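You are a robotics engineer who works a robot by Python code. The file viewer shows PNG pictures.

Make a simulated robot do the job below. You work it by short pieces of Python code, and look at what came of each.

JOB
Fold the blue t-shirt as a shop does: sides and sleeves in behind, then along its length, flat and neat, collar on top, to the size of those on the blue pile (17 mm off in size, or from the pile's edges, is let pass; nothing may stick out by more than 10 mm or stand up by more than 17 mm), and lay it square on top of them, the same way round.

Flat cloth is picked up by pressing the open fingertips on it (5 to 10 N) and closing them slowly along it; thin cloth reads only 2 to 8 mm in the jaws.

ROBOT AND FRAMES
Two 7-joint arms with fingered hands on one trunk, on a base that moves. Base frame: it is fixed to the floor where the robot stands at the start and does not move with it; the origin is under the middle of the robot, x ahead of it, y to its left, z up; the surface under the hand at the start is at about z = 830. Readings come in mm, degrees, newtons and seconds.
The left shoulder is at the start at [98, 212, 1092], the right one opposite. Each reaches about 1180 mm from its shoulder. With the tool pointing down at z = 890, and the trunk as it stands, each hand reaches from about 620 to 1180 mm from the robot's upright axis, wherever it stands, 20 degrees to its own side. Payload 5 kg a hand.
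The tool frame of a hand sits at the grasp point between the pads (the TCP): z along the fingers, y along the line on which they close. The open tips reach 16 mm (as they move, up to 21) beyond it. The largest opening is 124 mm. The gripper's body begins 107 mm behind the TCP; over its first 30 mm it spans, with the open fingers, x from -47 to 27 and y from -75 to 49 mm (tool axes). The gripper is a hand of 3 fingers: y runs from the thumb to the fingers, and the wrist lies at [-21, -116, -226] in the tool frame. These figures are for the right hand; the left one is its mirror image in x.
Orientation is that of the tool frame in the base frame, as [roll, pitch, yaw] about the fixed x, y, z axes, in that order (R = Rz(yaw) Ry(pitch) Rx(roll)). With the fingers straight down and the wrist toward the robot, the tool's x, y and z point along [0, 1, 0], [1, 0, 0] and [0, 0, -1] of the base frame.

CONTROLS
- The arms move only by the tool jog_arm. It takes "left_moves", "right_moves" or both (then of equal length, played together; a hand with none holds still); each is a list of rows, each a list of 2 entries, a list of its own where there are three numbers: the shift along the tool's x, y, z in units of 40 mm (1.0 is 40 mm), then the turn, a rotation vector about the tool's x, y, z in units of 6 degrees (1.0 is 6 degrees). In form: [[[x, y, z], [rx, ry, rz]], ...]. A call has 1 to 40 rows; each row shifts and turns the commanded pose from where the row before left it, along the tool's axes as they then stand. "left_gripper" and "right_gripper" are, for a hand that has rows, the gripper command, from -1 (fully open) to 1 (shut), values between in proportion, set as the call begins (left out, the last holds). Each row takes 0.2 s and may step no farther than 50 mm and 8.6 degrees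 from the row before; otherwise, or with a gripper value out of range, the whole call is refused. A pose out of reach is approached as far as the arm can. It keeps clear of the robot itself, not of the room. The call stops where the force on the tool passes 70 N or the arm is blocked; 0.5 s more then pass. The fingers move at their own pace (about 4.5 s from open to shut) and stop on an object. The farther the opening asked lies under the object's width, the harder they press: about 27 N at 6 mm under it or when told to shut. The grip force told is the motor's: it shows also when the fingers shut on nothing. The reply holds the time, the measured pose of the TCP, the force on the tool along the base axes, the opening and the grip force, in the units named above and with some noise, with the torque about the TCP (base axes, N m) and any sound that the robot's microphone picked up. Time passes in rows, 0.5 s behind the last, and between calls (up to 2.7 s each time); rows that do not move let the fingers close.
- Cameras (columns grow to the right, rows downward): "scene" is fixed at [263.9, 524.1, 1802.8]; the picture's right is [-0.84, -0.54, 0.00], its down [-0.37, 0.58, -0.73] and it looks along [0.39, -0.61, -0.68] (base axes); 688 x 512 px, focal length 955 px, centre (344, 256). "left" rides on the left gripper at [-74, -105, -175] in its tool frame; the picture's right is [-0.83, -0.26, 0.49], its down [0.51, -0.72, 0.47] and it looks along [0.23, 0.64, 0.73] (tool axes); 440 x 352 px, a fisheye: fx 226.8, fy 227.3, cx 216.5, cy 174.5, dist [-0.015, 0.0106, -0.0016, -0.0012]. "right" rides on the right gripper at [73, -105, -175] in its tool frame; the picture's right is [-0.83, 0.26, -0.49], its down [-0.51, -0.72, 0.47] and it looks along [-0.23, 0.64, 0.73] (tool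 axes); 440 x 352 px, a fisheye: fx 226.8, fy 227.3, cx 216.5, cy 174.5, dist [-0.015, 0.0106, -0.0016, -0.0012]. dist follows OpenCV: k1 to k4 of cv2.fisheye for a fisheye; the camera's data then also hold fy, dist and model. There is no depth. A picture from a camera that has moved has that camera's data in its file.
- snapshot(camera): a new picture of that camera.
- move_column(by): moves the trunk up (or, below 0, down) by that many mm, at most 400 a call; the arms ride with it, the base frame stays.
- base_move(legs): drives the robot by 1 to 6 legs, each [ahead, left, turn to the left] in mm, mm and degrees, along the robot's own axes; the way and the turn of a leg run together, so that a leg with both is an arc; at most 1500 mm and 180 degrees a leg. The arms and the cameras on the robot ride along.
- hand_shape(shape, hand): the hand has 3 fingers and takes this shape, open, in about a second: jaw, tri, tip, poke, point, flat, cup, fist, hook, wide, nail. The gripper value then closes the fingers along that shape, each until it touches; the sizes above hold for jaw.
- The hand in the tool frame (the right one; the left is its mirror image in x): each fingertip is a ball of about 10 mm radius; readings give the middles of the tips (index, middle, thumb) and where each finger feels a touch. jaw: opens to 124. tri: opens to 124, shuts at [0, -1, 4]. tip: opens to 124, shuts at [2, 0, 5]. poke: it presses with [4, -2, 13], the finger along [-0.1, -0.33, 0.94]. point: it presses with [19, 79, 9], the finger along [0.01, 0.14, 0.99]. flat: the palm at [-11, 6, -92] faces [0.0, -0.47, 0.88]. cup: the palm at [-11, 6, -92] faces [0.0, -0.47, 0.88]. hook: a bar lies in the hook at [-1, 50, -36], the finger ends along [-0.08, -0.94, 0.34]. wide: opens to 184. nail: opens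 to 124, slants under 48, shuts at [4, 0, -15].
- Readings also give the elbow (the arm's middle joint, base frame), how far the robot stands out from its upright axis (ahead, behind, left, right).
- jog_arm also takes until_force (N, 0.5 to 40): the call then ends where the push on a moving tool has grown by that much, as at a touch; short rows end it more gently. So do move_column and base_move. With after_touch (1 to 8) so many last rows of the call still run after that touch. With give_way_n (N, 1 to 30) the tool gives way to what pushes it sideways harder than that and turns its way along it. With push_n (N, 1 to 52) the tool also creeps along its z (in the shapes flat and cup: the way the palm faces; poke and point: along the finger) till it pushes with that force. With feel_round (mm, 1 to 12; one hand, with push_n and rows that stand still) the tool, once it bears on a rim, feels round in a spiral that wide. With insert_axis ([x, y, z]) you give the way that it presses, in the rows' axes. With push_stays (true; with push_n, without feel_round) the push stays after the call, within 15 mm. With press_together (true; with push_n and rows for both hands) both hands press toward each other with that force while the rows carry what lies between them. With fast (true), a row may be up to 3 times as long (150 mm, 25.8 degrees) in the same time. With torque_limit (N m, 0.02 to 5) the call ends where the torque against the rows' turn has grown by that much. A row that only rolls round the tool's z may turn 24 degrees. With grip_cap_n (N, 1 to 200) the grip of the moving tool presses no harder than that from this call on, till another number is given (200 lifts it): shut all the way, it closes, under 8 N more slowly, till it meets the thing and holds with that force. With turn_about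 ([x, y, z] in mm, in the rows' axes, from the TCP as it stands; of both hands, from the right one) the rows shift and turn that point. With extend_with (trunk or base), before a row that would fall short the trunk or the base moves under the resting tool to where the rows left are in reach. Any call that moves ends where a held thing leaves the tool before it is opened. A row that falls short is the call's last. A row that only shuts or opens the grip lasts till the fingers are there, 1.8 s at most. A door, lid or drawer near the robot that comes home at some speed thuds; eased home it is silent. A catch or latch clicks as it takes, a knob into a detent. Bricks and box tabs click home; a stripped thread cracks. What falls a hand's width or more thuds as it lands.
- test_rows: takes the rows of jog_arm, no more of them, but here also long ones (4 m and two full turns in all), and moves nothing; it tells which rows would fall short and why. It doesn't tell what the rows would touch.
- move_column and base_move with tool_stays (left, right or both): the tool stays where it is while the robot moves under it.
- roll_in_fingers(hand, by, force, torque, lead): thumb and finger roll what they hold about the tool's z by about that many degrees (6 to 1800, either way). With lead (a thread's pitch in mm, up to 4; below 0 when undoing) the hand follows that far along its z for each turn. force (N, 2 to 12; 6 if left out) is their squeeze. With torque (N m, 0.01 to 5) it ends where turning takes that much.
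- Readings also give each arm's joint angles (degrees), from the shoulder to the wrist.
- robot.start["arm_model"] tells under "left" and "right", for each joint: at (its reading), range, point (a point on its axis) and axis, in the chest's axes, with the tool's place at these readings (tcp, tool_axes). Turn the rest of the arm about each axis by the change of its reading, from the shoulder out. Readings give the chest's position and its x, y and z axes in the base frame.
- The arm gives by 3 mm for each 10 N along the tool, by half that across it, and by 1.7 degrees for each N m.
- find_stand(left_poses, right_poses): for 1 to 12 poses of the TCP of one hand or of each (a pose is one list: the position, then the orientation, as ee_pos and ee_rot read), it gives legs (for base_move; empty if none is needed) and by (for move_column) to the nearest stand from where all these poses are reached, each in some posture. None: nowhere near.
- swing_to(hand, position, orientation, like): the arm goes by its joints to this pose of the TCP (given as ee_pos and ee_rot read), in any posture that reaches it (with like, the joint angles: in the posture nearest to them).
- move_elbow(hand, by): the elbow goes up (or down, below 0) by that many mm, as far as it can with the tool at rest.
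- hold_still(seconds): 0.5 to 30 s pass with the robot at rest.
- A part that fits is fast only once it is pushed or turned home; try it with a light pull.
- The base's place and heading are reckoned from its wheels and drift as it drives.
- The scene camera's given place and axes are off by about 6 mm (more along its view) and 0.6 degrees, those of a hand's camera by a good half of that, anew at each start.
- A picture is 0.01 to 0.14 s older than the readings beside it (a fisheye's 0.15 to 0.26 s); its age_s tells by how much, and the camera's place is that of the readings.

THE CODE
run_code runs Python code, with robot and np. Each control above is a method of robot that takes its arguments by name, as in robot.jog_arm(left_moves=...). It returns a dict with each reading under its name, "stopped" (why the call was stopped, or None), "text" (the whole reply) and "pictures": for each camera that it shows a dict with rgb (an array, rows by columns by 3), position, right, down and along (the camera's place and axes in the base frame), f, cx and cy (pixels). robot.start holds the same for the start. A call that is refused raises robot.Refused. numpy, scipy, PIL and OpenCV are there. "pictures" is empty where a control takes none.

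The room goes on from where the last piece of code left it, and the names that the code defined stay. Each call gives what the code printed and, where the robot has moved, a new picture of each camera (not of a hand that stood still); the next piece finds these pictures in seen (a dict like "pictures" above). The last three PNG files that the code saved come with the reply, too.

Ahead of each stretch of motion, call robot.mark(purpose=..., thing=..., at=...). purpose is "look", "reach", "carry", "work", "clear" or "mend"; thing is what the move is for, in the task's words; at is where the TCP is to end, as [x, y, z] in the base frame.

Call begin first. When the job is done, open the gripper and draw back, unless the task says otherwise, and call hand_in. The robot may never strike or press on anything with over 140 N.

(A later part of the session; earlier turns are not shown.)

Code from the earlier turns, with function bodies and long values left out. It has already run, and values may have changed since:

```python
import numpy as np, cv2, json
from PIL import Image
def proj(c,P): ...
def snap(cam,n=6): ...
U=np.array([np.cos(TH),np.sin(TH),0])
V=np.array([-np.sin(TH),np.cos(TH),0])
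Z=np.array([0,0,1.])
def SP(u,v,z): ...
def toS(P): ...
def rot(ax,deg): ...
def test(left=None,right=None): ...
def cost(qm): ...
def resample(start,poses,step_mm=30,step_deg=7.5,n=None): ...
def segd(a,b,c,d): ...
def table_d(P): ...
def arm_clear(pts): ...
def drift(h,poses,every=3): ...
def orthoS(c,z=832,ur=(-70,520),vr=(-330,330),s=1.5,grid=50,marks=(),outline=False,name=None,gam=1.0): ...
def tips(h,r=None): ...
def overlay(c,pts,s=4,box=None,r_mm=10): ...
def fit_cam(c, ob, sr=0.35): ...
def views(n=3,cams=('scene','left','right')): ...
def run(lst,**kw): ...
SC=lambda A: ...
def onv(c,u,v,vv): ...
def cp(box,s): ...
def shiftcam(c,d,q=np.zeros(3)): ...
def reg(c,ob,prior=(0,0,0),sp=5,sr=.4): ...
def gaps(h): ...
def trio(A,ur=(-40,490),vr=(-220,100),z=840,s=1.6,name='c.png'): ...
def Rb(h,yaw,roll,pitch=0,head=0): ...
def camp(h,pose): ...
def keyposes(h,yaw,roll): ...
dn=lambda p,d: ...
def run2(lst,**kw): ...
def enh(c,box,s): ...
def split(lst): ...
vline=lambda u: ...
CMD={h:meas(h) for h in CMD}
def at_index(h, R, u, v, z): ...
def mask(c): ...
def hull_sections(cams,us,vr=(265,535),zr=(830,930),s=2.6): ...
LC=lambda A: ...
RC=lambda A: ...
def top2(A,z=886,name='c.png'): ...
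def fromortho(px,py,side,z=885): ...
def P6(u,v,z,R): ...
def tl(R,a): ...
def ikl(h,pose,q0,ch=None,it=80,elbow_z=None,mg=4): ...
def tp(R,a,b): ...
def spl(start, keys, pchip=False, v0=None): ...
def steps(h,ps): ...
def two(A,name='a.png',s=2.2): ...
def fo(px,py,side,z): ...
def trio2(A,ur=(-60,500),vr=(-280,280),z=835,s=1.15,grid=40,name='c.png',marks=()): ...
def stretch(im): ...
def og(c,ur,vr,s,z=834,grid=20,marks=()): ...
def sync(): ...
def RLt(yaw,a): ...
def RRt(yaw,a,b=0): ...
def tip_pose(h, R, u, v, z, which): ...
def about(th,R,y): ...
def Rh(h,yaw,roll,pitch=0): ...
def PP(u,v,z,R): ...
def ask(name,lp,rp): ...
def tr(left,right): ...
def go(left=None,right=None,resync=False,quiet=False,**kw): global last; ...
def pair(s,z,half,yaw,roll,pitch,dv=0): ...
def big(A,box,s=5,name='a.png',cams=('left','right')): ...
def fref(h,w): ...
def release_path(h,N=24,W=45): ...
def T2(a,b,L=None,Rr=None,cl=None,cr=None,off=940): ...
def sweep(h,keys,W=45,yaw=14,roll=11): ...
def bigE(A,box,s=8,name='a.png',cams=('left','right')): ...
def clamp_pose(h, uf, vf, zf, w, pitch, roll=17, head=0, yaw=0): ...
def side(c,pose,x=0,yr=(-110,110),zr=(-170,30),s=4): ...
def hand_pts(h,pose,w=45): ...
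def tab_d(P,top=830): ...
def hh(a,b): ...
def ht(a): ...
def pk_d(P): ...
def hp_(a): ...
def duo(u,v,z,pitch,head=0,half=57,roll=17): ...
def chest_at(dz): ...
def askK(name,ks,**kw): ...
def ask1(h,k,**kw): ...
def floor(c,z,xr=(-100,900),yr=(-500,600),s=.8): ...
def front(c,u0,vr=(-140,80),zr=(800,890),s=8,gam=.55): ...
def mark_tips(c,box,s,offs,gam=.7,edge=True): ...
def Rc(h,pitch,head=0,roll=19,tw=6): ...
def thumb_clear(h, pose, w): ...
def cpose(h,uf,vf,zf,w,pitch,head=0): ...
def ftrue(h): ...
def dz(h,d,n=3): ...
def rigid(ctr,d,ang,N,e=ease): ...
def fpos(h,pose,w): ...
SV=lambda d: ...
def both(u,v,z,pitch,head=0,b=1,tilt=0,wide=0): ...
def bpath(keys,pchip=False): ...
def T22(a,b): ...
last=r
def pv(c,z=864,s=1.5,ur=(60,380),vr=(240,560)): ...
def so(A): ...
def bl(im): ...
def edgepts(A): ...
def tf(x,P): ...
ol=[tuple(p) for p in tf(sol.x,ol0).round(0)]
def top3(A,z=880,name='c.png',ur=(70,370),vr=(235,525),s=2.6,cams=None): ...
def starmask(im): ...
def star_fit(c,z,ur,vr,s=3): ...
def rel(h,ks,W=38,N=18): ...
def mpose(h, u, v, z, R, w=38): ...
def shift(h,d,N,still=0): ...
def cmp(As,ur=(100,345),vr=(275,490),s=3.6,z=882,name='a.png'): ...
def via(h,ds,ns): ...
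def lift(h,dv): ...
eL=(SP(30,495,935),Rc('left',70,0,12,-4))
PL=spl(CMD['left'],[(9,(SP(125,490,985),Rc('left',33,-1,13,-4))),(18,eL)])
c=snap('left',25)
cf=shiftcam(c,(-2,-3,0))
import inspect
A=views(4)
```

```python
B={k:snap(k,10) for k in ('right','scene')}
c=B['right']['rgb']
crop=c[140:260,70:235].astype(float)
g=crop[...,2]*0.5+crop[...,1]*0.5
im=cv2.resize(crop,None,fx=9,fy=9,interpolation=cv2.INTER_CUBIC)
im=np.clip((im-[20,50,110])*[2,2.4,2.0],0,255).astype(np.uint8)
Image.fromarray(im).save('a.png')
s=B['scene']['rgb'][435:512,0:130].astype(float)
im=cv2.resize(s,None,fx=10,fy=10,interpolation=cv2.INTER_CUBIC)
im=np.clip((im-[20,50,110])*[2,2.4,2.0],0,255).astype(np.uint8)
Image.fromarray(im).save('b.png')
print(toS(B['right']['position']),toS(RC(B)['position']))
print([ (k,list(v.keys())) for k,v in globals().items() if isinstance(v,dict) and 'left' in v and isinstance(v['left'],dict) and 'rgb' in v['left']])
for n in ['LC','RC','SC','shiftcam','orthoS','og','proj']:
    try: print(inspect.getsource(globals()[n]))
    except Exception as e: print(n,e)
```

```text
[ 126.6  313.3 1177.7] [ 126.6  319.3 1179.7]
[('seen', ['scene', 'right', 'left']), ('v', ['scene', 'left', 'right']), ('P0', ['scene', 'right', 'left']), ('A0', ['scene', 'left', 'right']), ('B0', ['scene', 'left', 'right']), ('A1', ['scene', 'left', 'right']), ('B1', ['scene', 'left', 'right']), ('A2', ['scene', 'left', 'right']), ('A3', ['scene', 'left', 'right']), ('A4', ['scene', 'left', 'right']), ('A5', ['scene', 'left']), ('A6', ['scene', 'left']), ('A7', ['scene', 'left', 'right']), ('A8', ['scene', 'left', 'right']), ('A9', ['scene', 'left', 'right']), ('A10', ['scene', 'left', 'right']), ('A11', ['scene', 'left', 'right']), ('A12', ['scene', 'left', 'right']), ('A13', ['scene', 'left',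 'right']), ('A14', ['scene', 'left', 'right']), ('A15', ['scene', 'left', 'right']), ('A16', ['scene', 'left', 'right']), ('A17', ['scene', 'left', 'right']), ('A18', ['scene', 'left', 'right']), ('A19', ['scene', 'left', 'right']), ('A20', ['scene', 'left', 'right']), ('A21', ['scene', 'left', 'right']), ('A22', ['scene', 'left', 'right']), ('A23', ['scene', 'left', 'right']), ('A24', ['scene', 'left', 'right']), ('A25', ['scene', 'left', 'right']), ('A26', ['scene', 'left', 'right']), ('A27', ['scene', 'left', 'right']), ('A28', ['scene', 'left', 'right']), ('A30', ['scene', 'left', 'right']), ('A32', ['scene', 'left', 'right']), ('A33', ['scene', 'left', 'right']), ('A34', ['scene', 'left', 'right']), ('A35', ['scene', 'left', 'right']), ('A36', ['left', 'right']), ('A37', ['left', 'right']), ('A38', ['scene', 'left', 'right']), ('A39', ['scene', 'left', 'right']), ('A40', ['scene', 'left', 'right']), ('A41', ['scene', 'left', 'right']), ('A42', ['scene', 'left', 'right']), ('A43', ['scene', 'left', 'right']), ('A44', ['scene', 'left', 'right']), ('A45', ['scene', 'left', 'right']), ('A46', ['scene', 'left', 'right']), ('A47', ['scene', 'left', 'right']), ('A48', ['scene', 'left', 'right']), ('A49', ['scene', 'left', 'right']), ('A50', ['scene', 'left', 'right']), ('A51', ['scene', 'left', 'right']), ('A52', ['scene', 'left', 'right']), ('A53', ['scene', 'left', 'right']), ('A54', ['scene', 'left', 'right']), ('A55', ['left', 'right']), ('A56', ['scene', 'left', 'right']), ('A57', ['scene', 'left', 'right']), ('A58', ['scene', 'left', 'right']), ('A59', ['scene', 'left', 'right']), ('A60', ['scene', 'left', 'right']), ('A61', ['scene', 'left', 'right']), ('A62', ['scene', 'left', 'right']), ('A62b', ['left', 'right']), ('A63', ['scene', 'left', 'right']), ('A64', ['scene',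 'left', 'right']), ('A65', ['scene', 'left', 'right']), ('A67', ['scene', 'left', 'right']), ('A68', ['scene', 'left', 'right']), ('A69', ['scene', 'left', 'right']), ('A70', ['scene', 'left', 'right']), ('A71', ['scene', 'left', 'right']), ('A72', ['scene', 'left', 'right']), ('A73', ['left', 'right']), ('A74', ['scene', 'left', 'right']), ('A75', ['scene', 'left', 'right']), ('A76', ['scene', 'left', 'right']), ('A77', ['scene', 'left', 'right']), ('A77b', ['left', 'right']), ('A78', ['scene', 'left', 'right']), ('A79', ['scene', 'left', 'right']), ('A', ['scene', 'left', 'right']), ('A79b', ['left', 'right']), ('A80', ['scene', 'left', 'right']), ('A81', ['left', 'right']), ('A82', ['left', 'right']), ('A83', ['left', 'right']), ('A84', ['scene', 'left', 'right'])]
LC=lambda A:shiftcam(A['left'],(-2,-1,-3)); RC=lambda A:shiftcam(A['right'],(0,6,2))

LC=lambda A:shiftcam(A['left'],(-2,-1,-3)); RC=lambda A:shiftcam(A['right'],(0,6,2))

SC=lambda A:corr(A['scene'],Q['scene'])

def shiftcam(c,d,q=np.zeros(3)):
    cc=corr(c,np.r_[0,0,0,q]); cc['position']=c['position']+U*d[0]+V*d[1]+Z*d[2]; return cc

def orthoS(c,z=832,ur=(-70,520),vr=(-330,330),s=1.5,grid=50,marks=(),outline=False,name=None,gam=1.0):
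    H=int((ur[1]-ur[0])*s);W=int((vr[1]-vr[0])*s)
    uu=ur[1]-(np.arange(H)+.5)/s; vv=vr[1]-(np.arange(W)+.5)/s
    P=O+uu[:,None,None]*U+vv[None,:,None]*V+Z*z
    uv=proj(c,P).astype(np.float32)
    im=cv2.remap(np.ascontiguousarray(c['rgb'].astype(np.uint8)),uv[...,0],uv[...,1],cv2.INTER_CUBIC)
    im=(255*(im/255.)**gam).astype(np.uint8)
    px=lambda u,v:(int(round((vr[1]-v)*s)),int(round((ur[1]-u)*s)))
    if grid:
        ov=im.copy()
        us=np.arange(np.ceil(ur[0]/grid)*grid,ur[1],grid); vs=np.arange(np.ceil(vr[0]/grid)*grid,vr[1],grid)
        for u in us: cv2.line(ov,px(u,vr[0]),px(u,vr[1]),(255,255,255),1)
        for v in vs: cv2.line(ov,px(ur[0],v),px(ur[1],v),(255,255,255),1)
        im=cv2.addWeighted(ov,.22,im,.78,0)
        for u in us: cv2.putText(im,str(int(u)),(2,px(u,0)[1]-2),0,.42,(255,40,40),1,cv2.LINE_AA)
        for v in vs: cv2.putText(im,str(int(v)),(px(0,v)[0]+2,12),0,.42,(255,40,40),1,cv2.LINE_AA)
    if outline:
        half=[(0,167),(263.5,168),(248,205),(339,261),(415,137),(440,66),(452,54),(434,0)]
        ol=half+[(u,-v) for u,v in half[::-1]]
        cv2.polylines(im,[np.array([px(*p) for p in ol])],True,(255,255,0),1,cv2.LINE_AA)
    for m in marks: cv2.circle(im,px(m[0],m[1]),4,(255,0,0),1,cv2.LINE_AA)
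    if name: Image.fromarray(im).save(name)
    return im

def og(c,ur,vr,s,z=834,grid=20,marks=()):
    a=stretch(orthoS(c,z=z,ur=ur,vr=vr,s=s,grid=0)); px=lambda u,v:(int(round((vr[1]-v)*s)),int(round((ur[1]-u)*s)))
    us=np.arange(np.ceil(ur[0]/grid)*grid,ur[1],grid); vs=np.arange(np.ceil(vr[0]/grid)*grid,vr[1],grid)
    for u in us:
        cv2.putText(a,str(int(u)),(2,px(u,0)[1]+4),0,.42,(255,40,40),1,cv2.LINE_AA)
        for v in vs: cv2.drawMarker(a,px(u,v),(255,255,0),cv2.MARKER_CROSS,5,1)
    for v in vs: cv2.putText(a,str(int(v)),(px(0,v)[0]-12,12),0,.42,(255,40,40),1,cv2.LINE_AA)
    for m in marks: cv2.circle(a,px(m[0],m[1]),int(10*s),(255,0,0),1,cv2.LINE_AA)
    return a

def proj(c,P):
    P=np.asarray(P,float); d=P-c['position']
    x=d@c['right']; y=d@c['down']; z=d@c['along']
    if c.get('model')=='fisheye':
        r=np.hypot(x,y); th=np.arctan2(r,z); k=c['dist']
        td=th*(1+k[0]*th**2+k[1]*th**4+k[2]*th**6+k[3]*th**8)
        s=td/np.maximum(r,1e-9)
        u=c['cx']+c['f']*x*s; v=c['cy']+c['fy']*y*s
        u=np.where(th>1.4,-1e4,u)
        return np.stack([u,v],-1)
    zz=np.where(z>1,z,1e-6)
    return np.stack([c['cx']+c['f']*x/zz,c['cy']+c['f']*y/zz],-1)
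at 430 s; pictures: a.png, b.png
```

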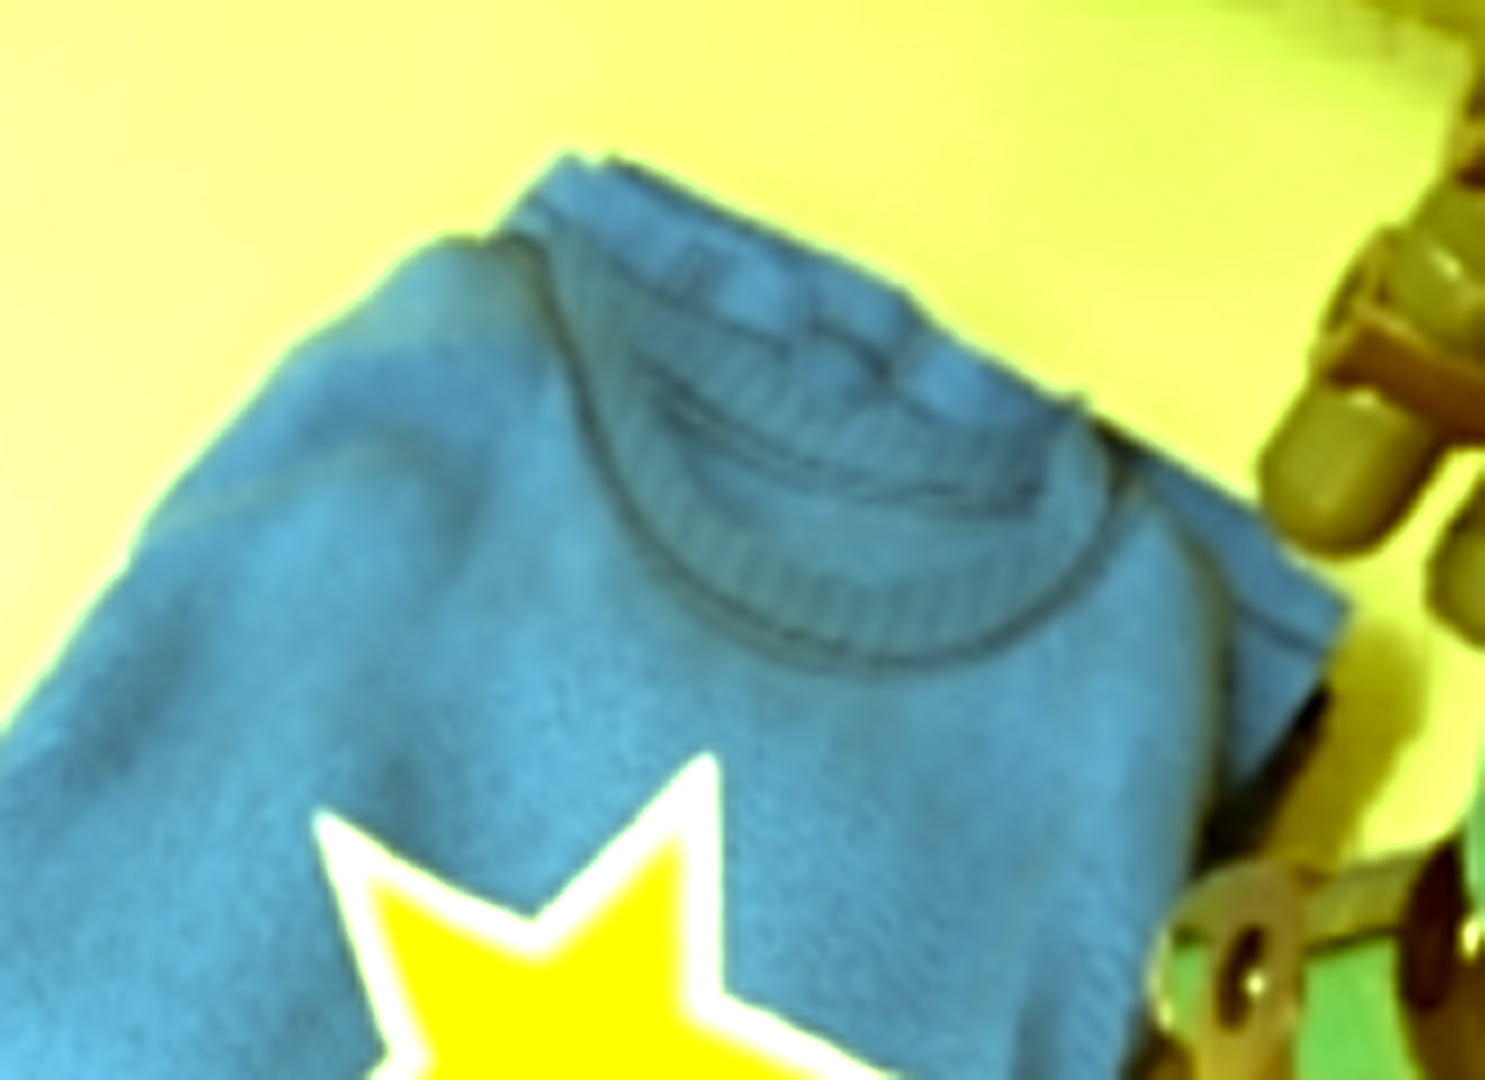

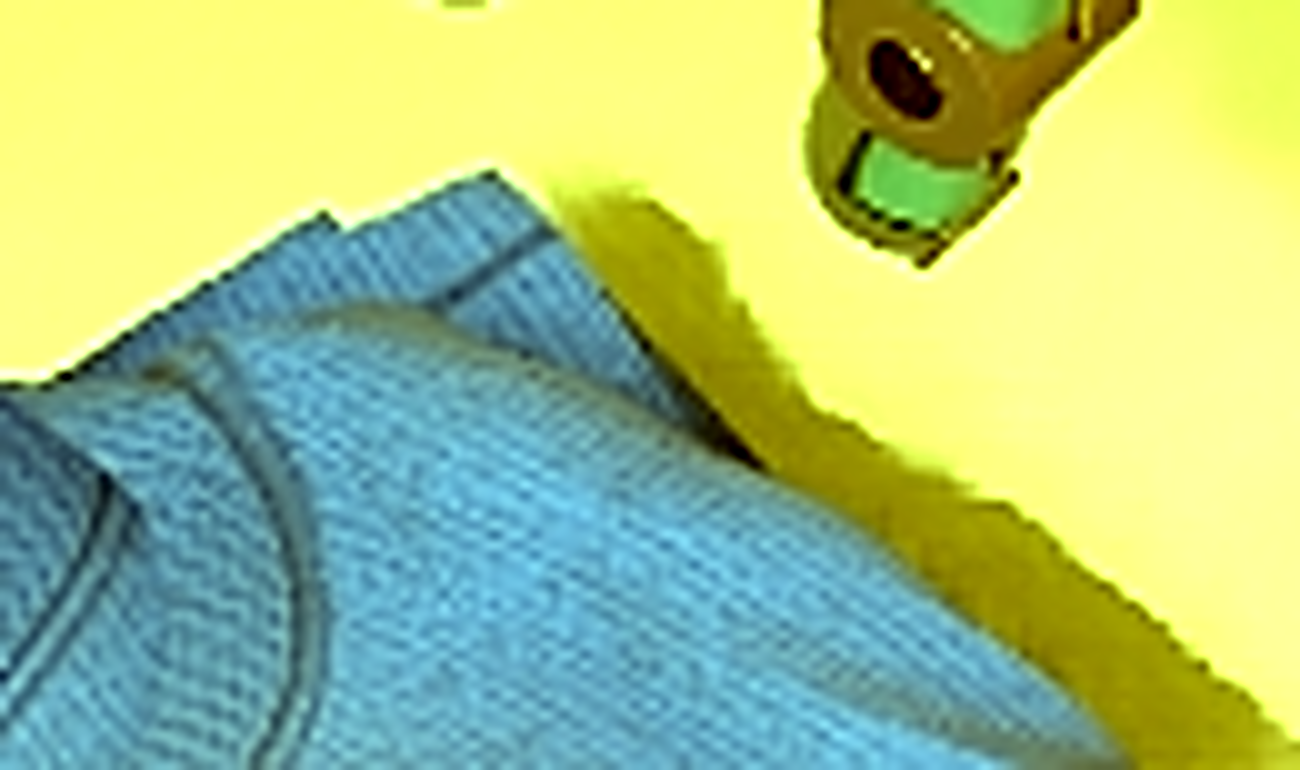

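```python
n=12
Rr=CMD['right'][1]
pr=spl(CMD['right'],[(n,(SP(120,20,1050),rot(V,-12)@Rr))])
pl=spl(CMD['left'],[(n,(SP(-5,475,1010),rot(V,10)@CMD['left'][1]))])
print(pl[-1][1][:,2],CMD['left'][1][:,2],pr[-1][1][:,2])
r=test(pl,pr)
```

```text
[ 0.8 -0.3 -0.5] [ 0.9 -0.3 -0.3] [ 0.2  0.2 -1. ]
every row is in reach
left fingertips at the last pose, as now bent (base frame): [[629.0, 370.0, 1030.0], [637.0, 393.0, 1030.0], [603.0, 387.0, 980.0]]
right fingertips at the last pose, as now bent (base frame): [[722.0, -76.0, 1053.0], [721.0, -100.0, 1047.0], [664.0, -81.0, 1042.0]]
at 430 s; pictures: scene
```

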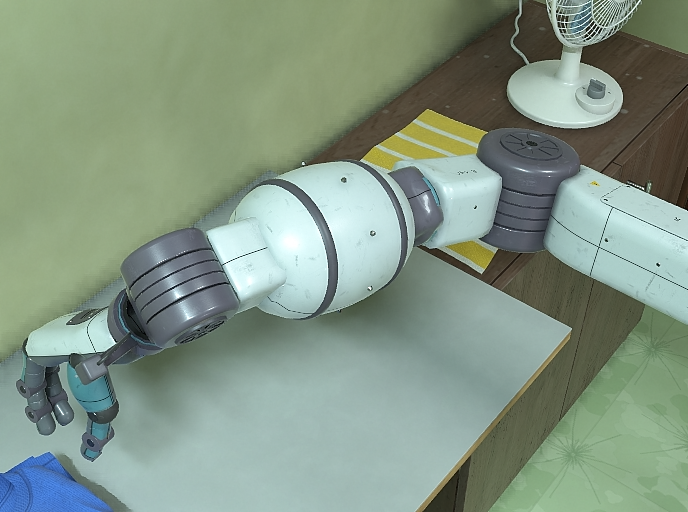

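```python
robot.mark(purpose='clear',thing='the folded blue t-shirt on the blue pile',at=[float(x) for x in pr[-1][0]])
r=go(pl,pr,left_gripper=-1,right_gripper=-1)
AF=views(5)
two(AF,'a.png',2.2)
top3(AF,z=892,name='c.png')
```

```text
t 432.8 stopped None
left uvz [  -3.7  475.9 1007.3] dcmd [ 1.4  0.8 -2.7] rpy [119.3   2.6  71.9] F [0.4, 0.1, -0.2] w 118.1 gf 0.0
   tips [[-8.6, 69.1, 4.6], [16.4, 72.0, 5.1], [0.6, -71.8, 2.4]] q [125.4, 105.3, -109.1, 136.1, -66.4, -24.4, 146.2]
right uvz [ 120.8   19.4 1050.3] dcmd [ 0.7 -0.7  0.3] rpy [168.6 -13.2  88.5] F [-0.5, 0.2, 0.0] w 118.1 gf 0.1
   tips [[9.2, 68.1, 5.4], [-15.5, 72.5, 5.4], [0.3, -71.7, 2.6]] q [119.5, 50.2, -69.0, 129.3, 53.1, -85.2, 82.7]
at 436 s; pictures: scene, right, left, a.png, c.png
```

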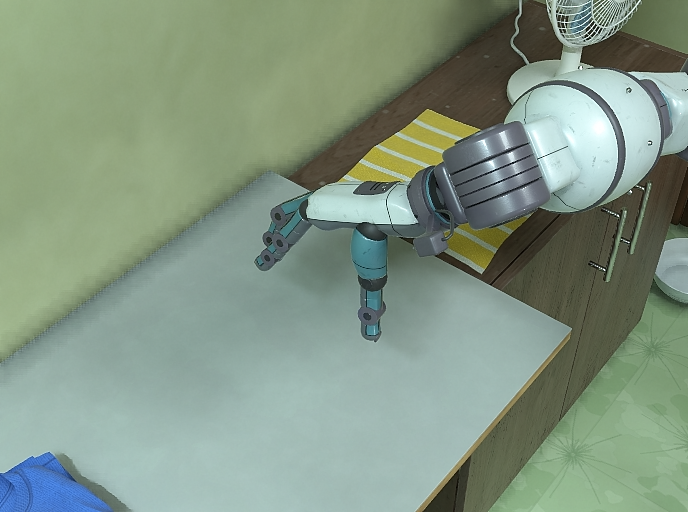

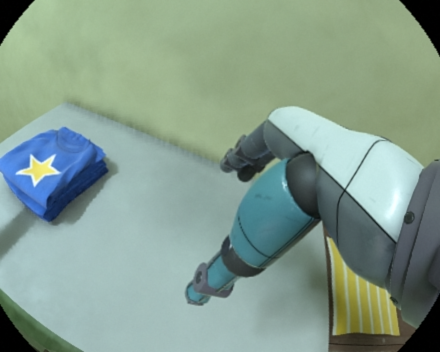

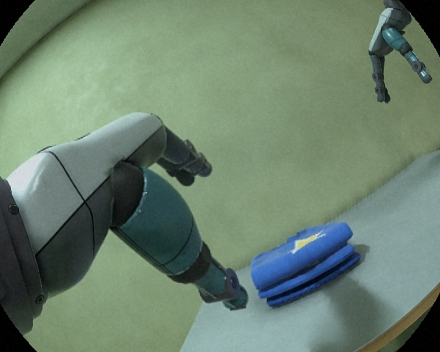

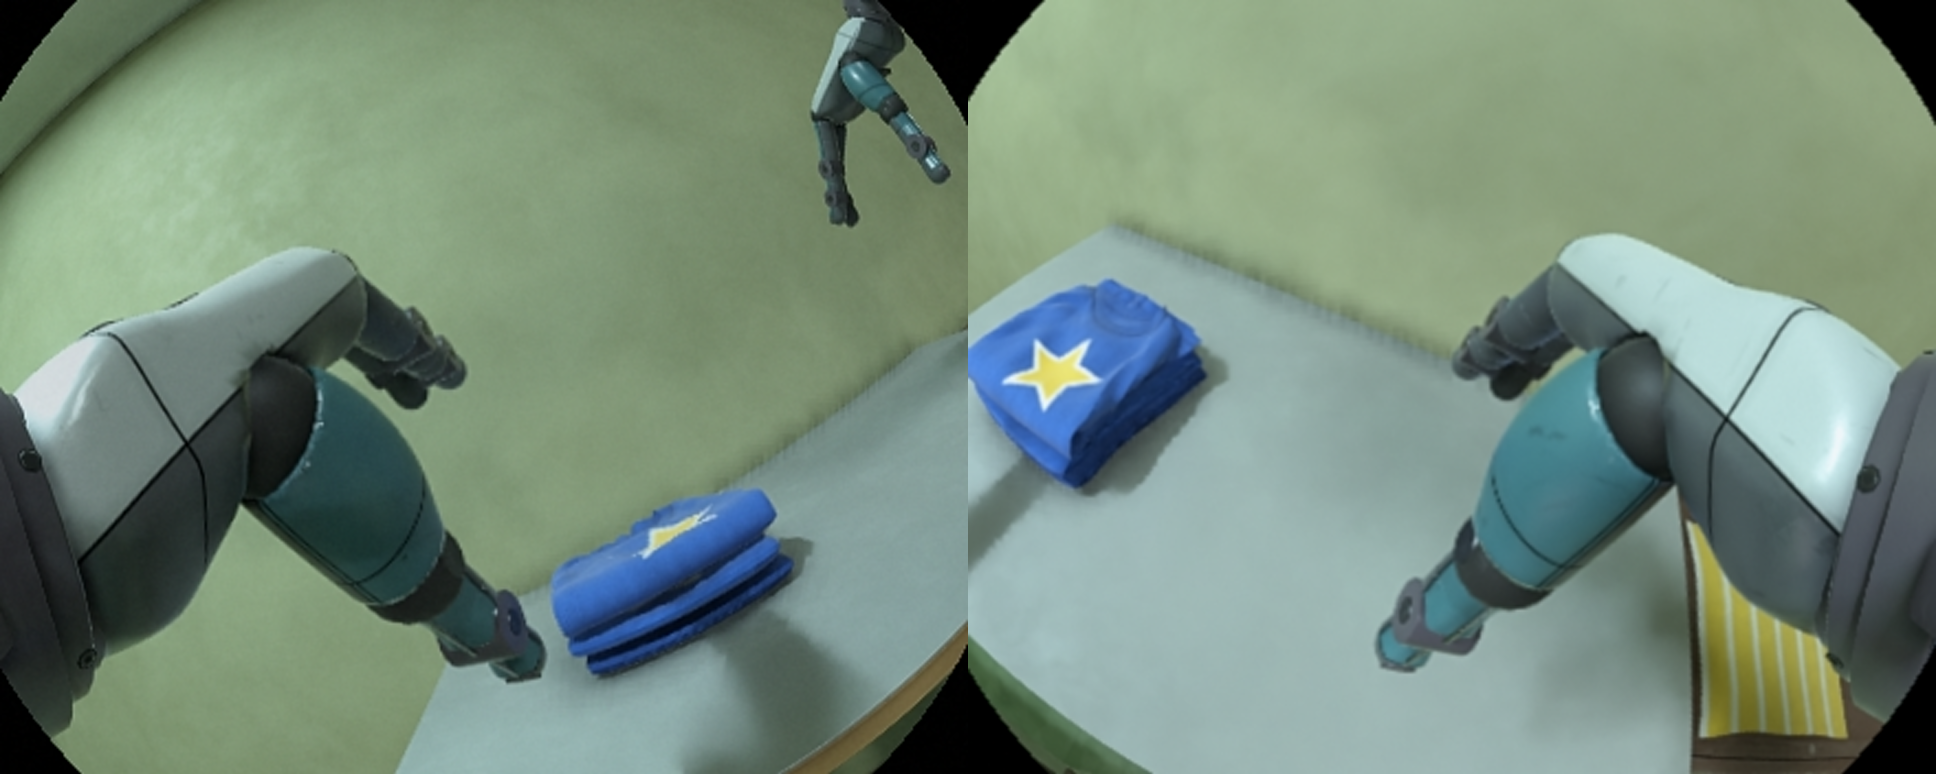

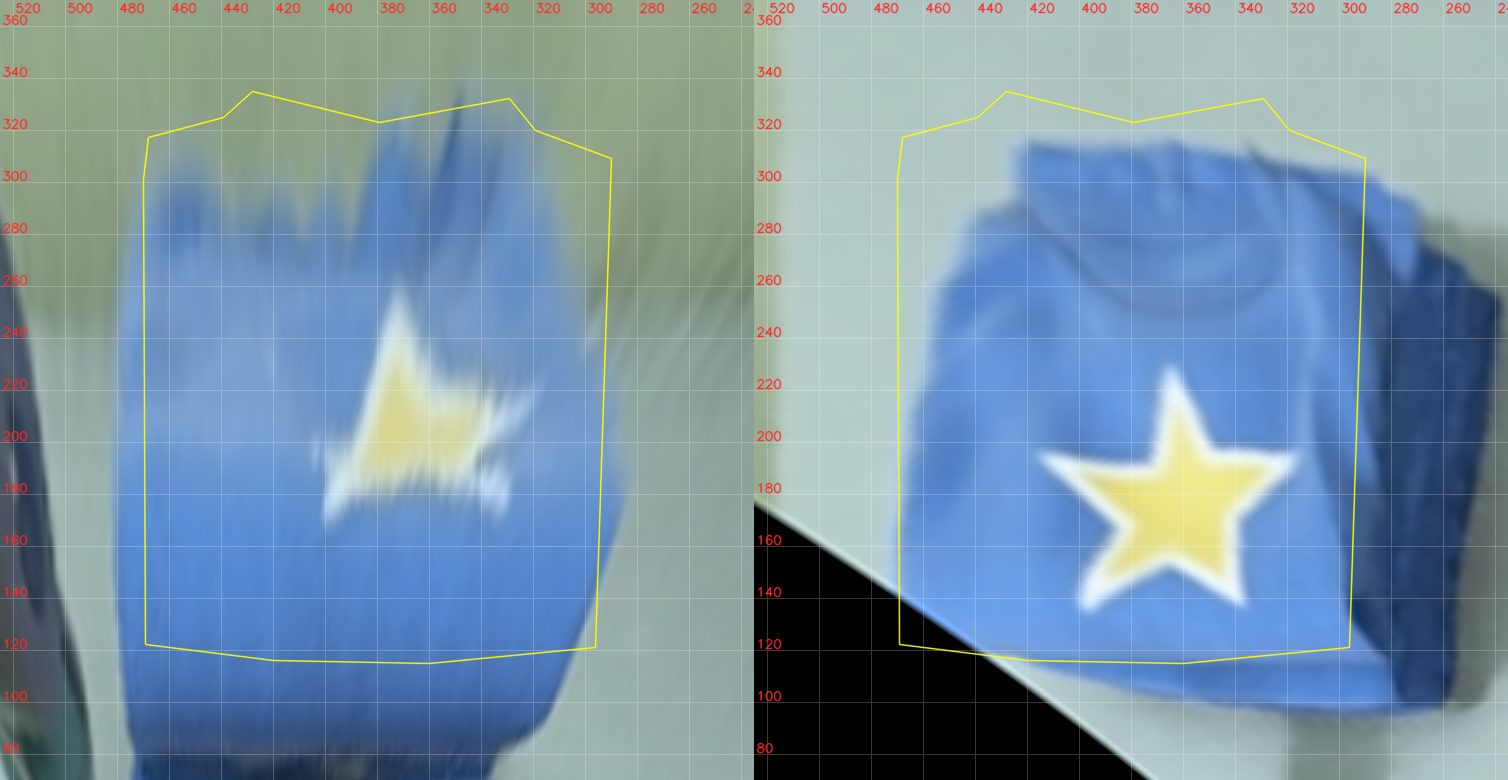

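```python
AF=views(12,cams=('left','right'))
def persp(c,target,fov=34,W=900,H=640,gam=.7):
    a=target-c['position']; a/=np.linalg.norm(a); r_=np.cross(a,Z); r_/=np.linalg.norm(r_); d_=np.cross(a,r_)
    f=W/2/np.tan(np.radians(fov/2)); xx,yy=np.meshgrid(np.arange(W)-W/2,np.arange(H)-H/2)
    P=c['position']+a*f+xx[...,None]*r_+yy[...,None]*d_
    uv=proj(c,P).astype(np.float32); im=cv2.remap(np.ascontiguousarray(c['rgb']),uv[...,0],uv[...,1],cv2.INTER_CUBIC)
    return (255*(im/255.)**gam).astype(np.uint8)
Image.fromarray(np.hstack([persp(LC(AF),SP(190,382,875),36),persp(RC(AF),SP(215,375,875),36)])).save('a.png')
print(toS(AF['left']['position']),toS(AF['right']['position']))
```

```text
[-217.5  447.8 1003.8] [ -19.3   47.  1212.6]
at 443 s; pictures: a.png
```

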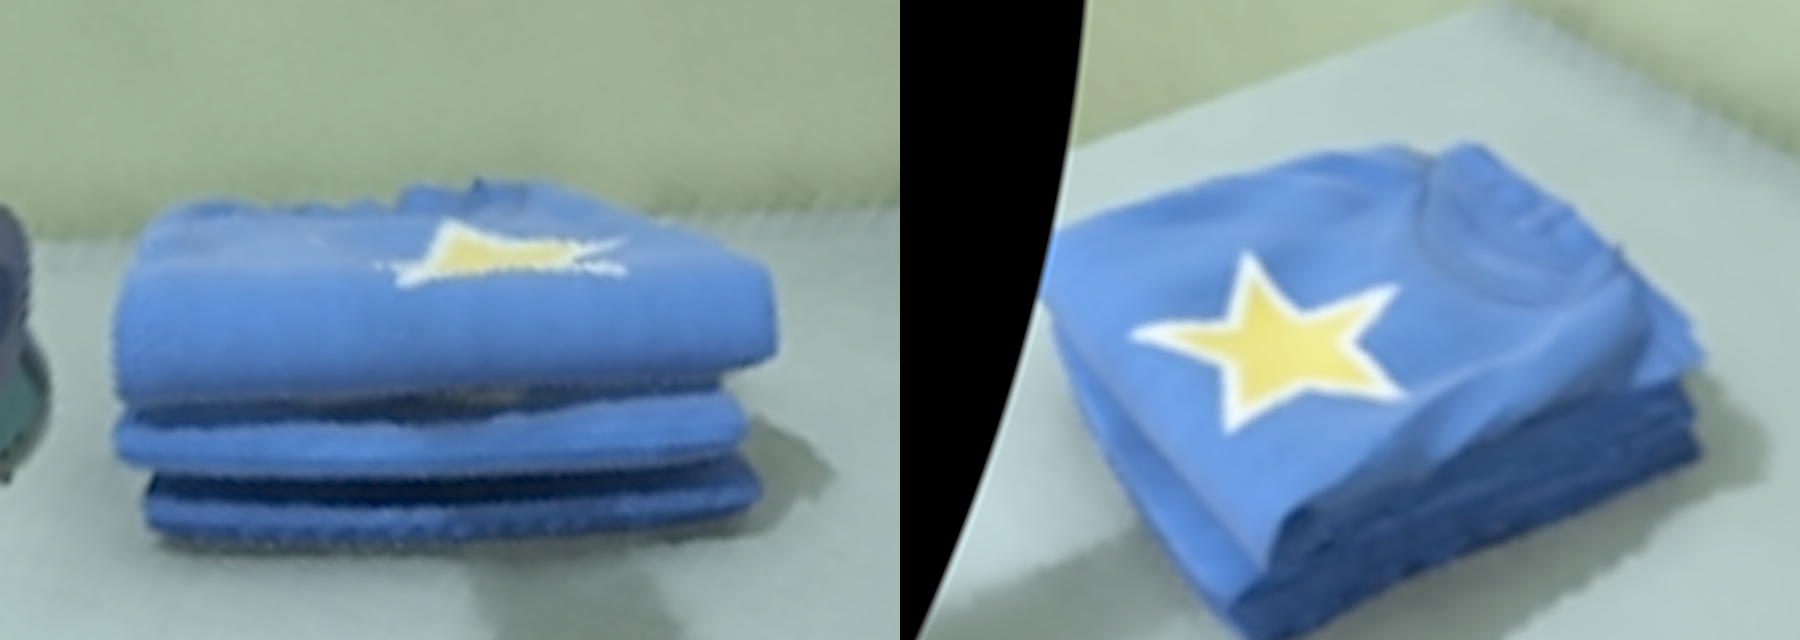

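Request:
hand_in()

```text
Handed in.
```

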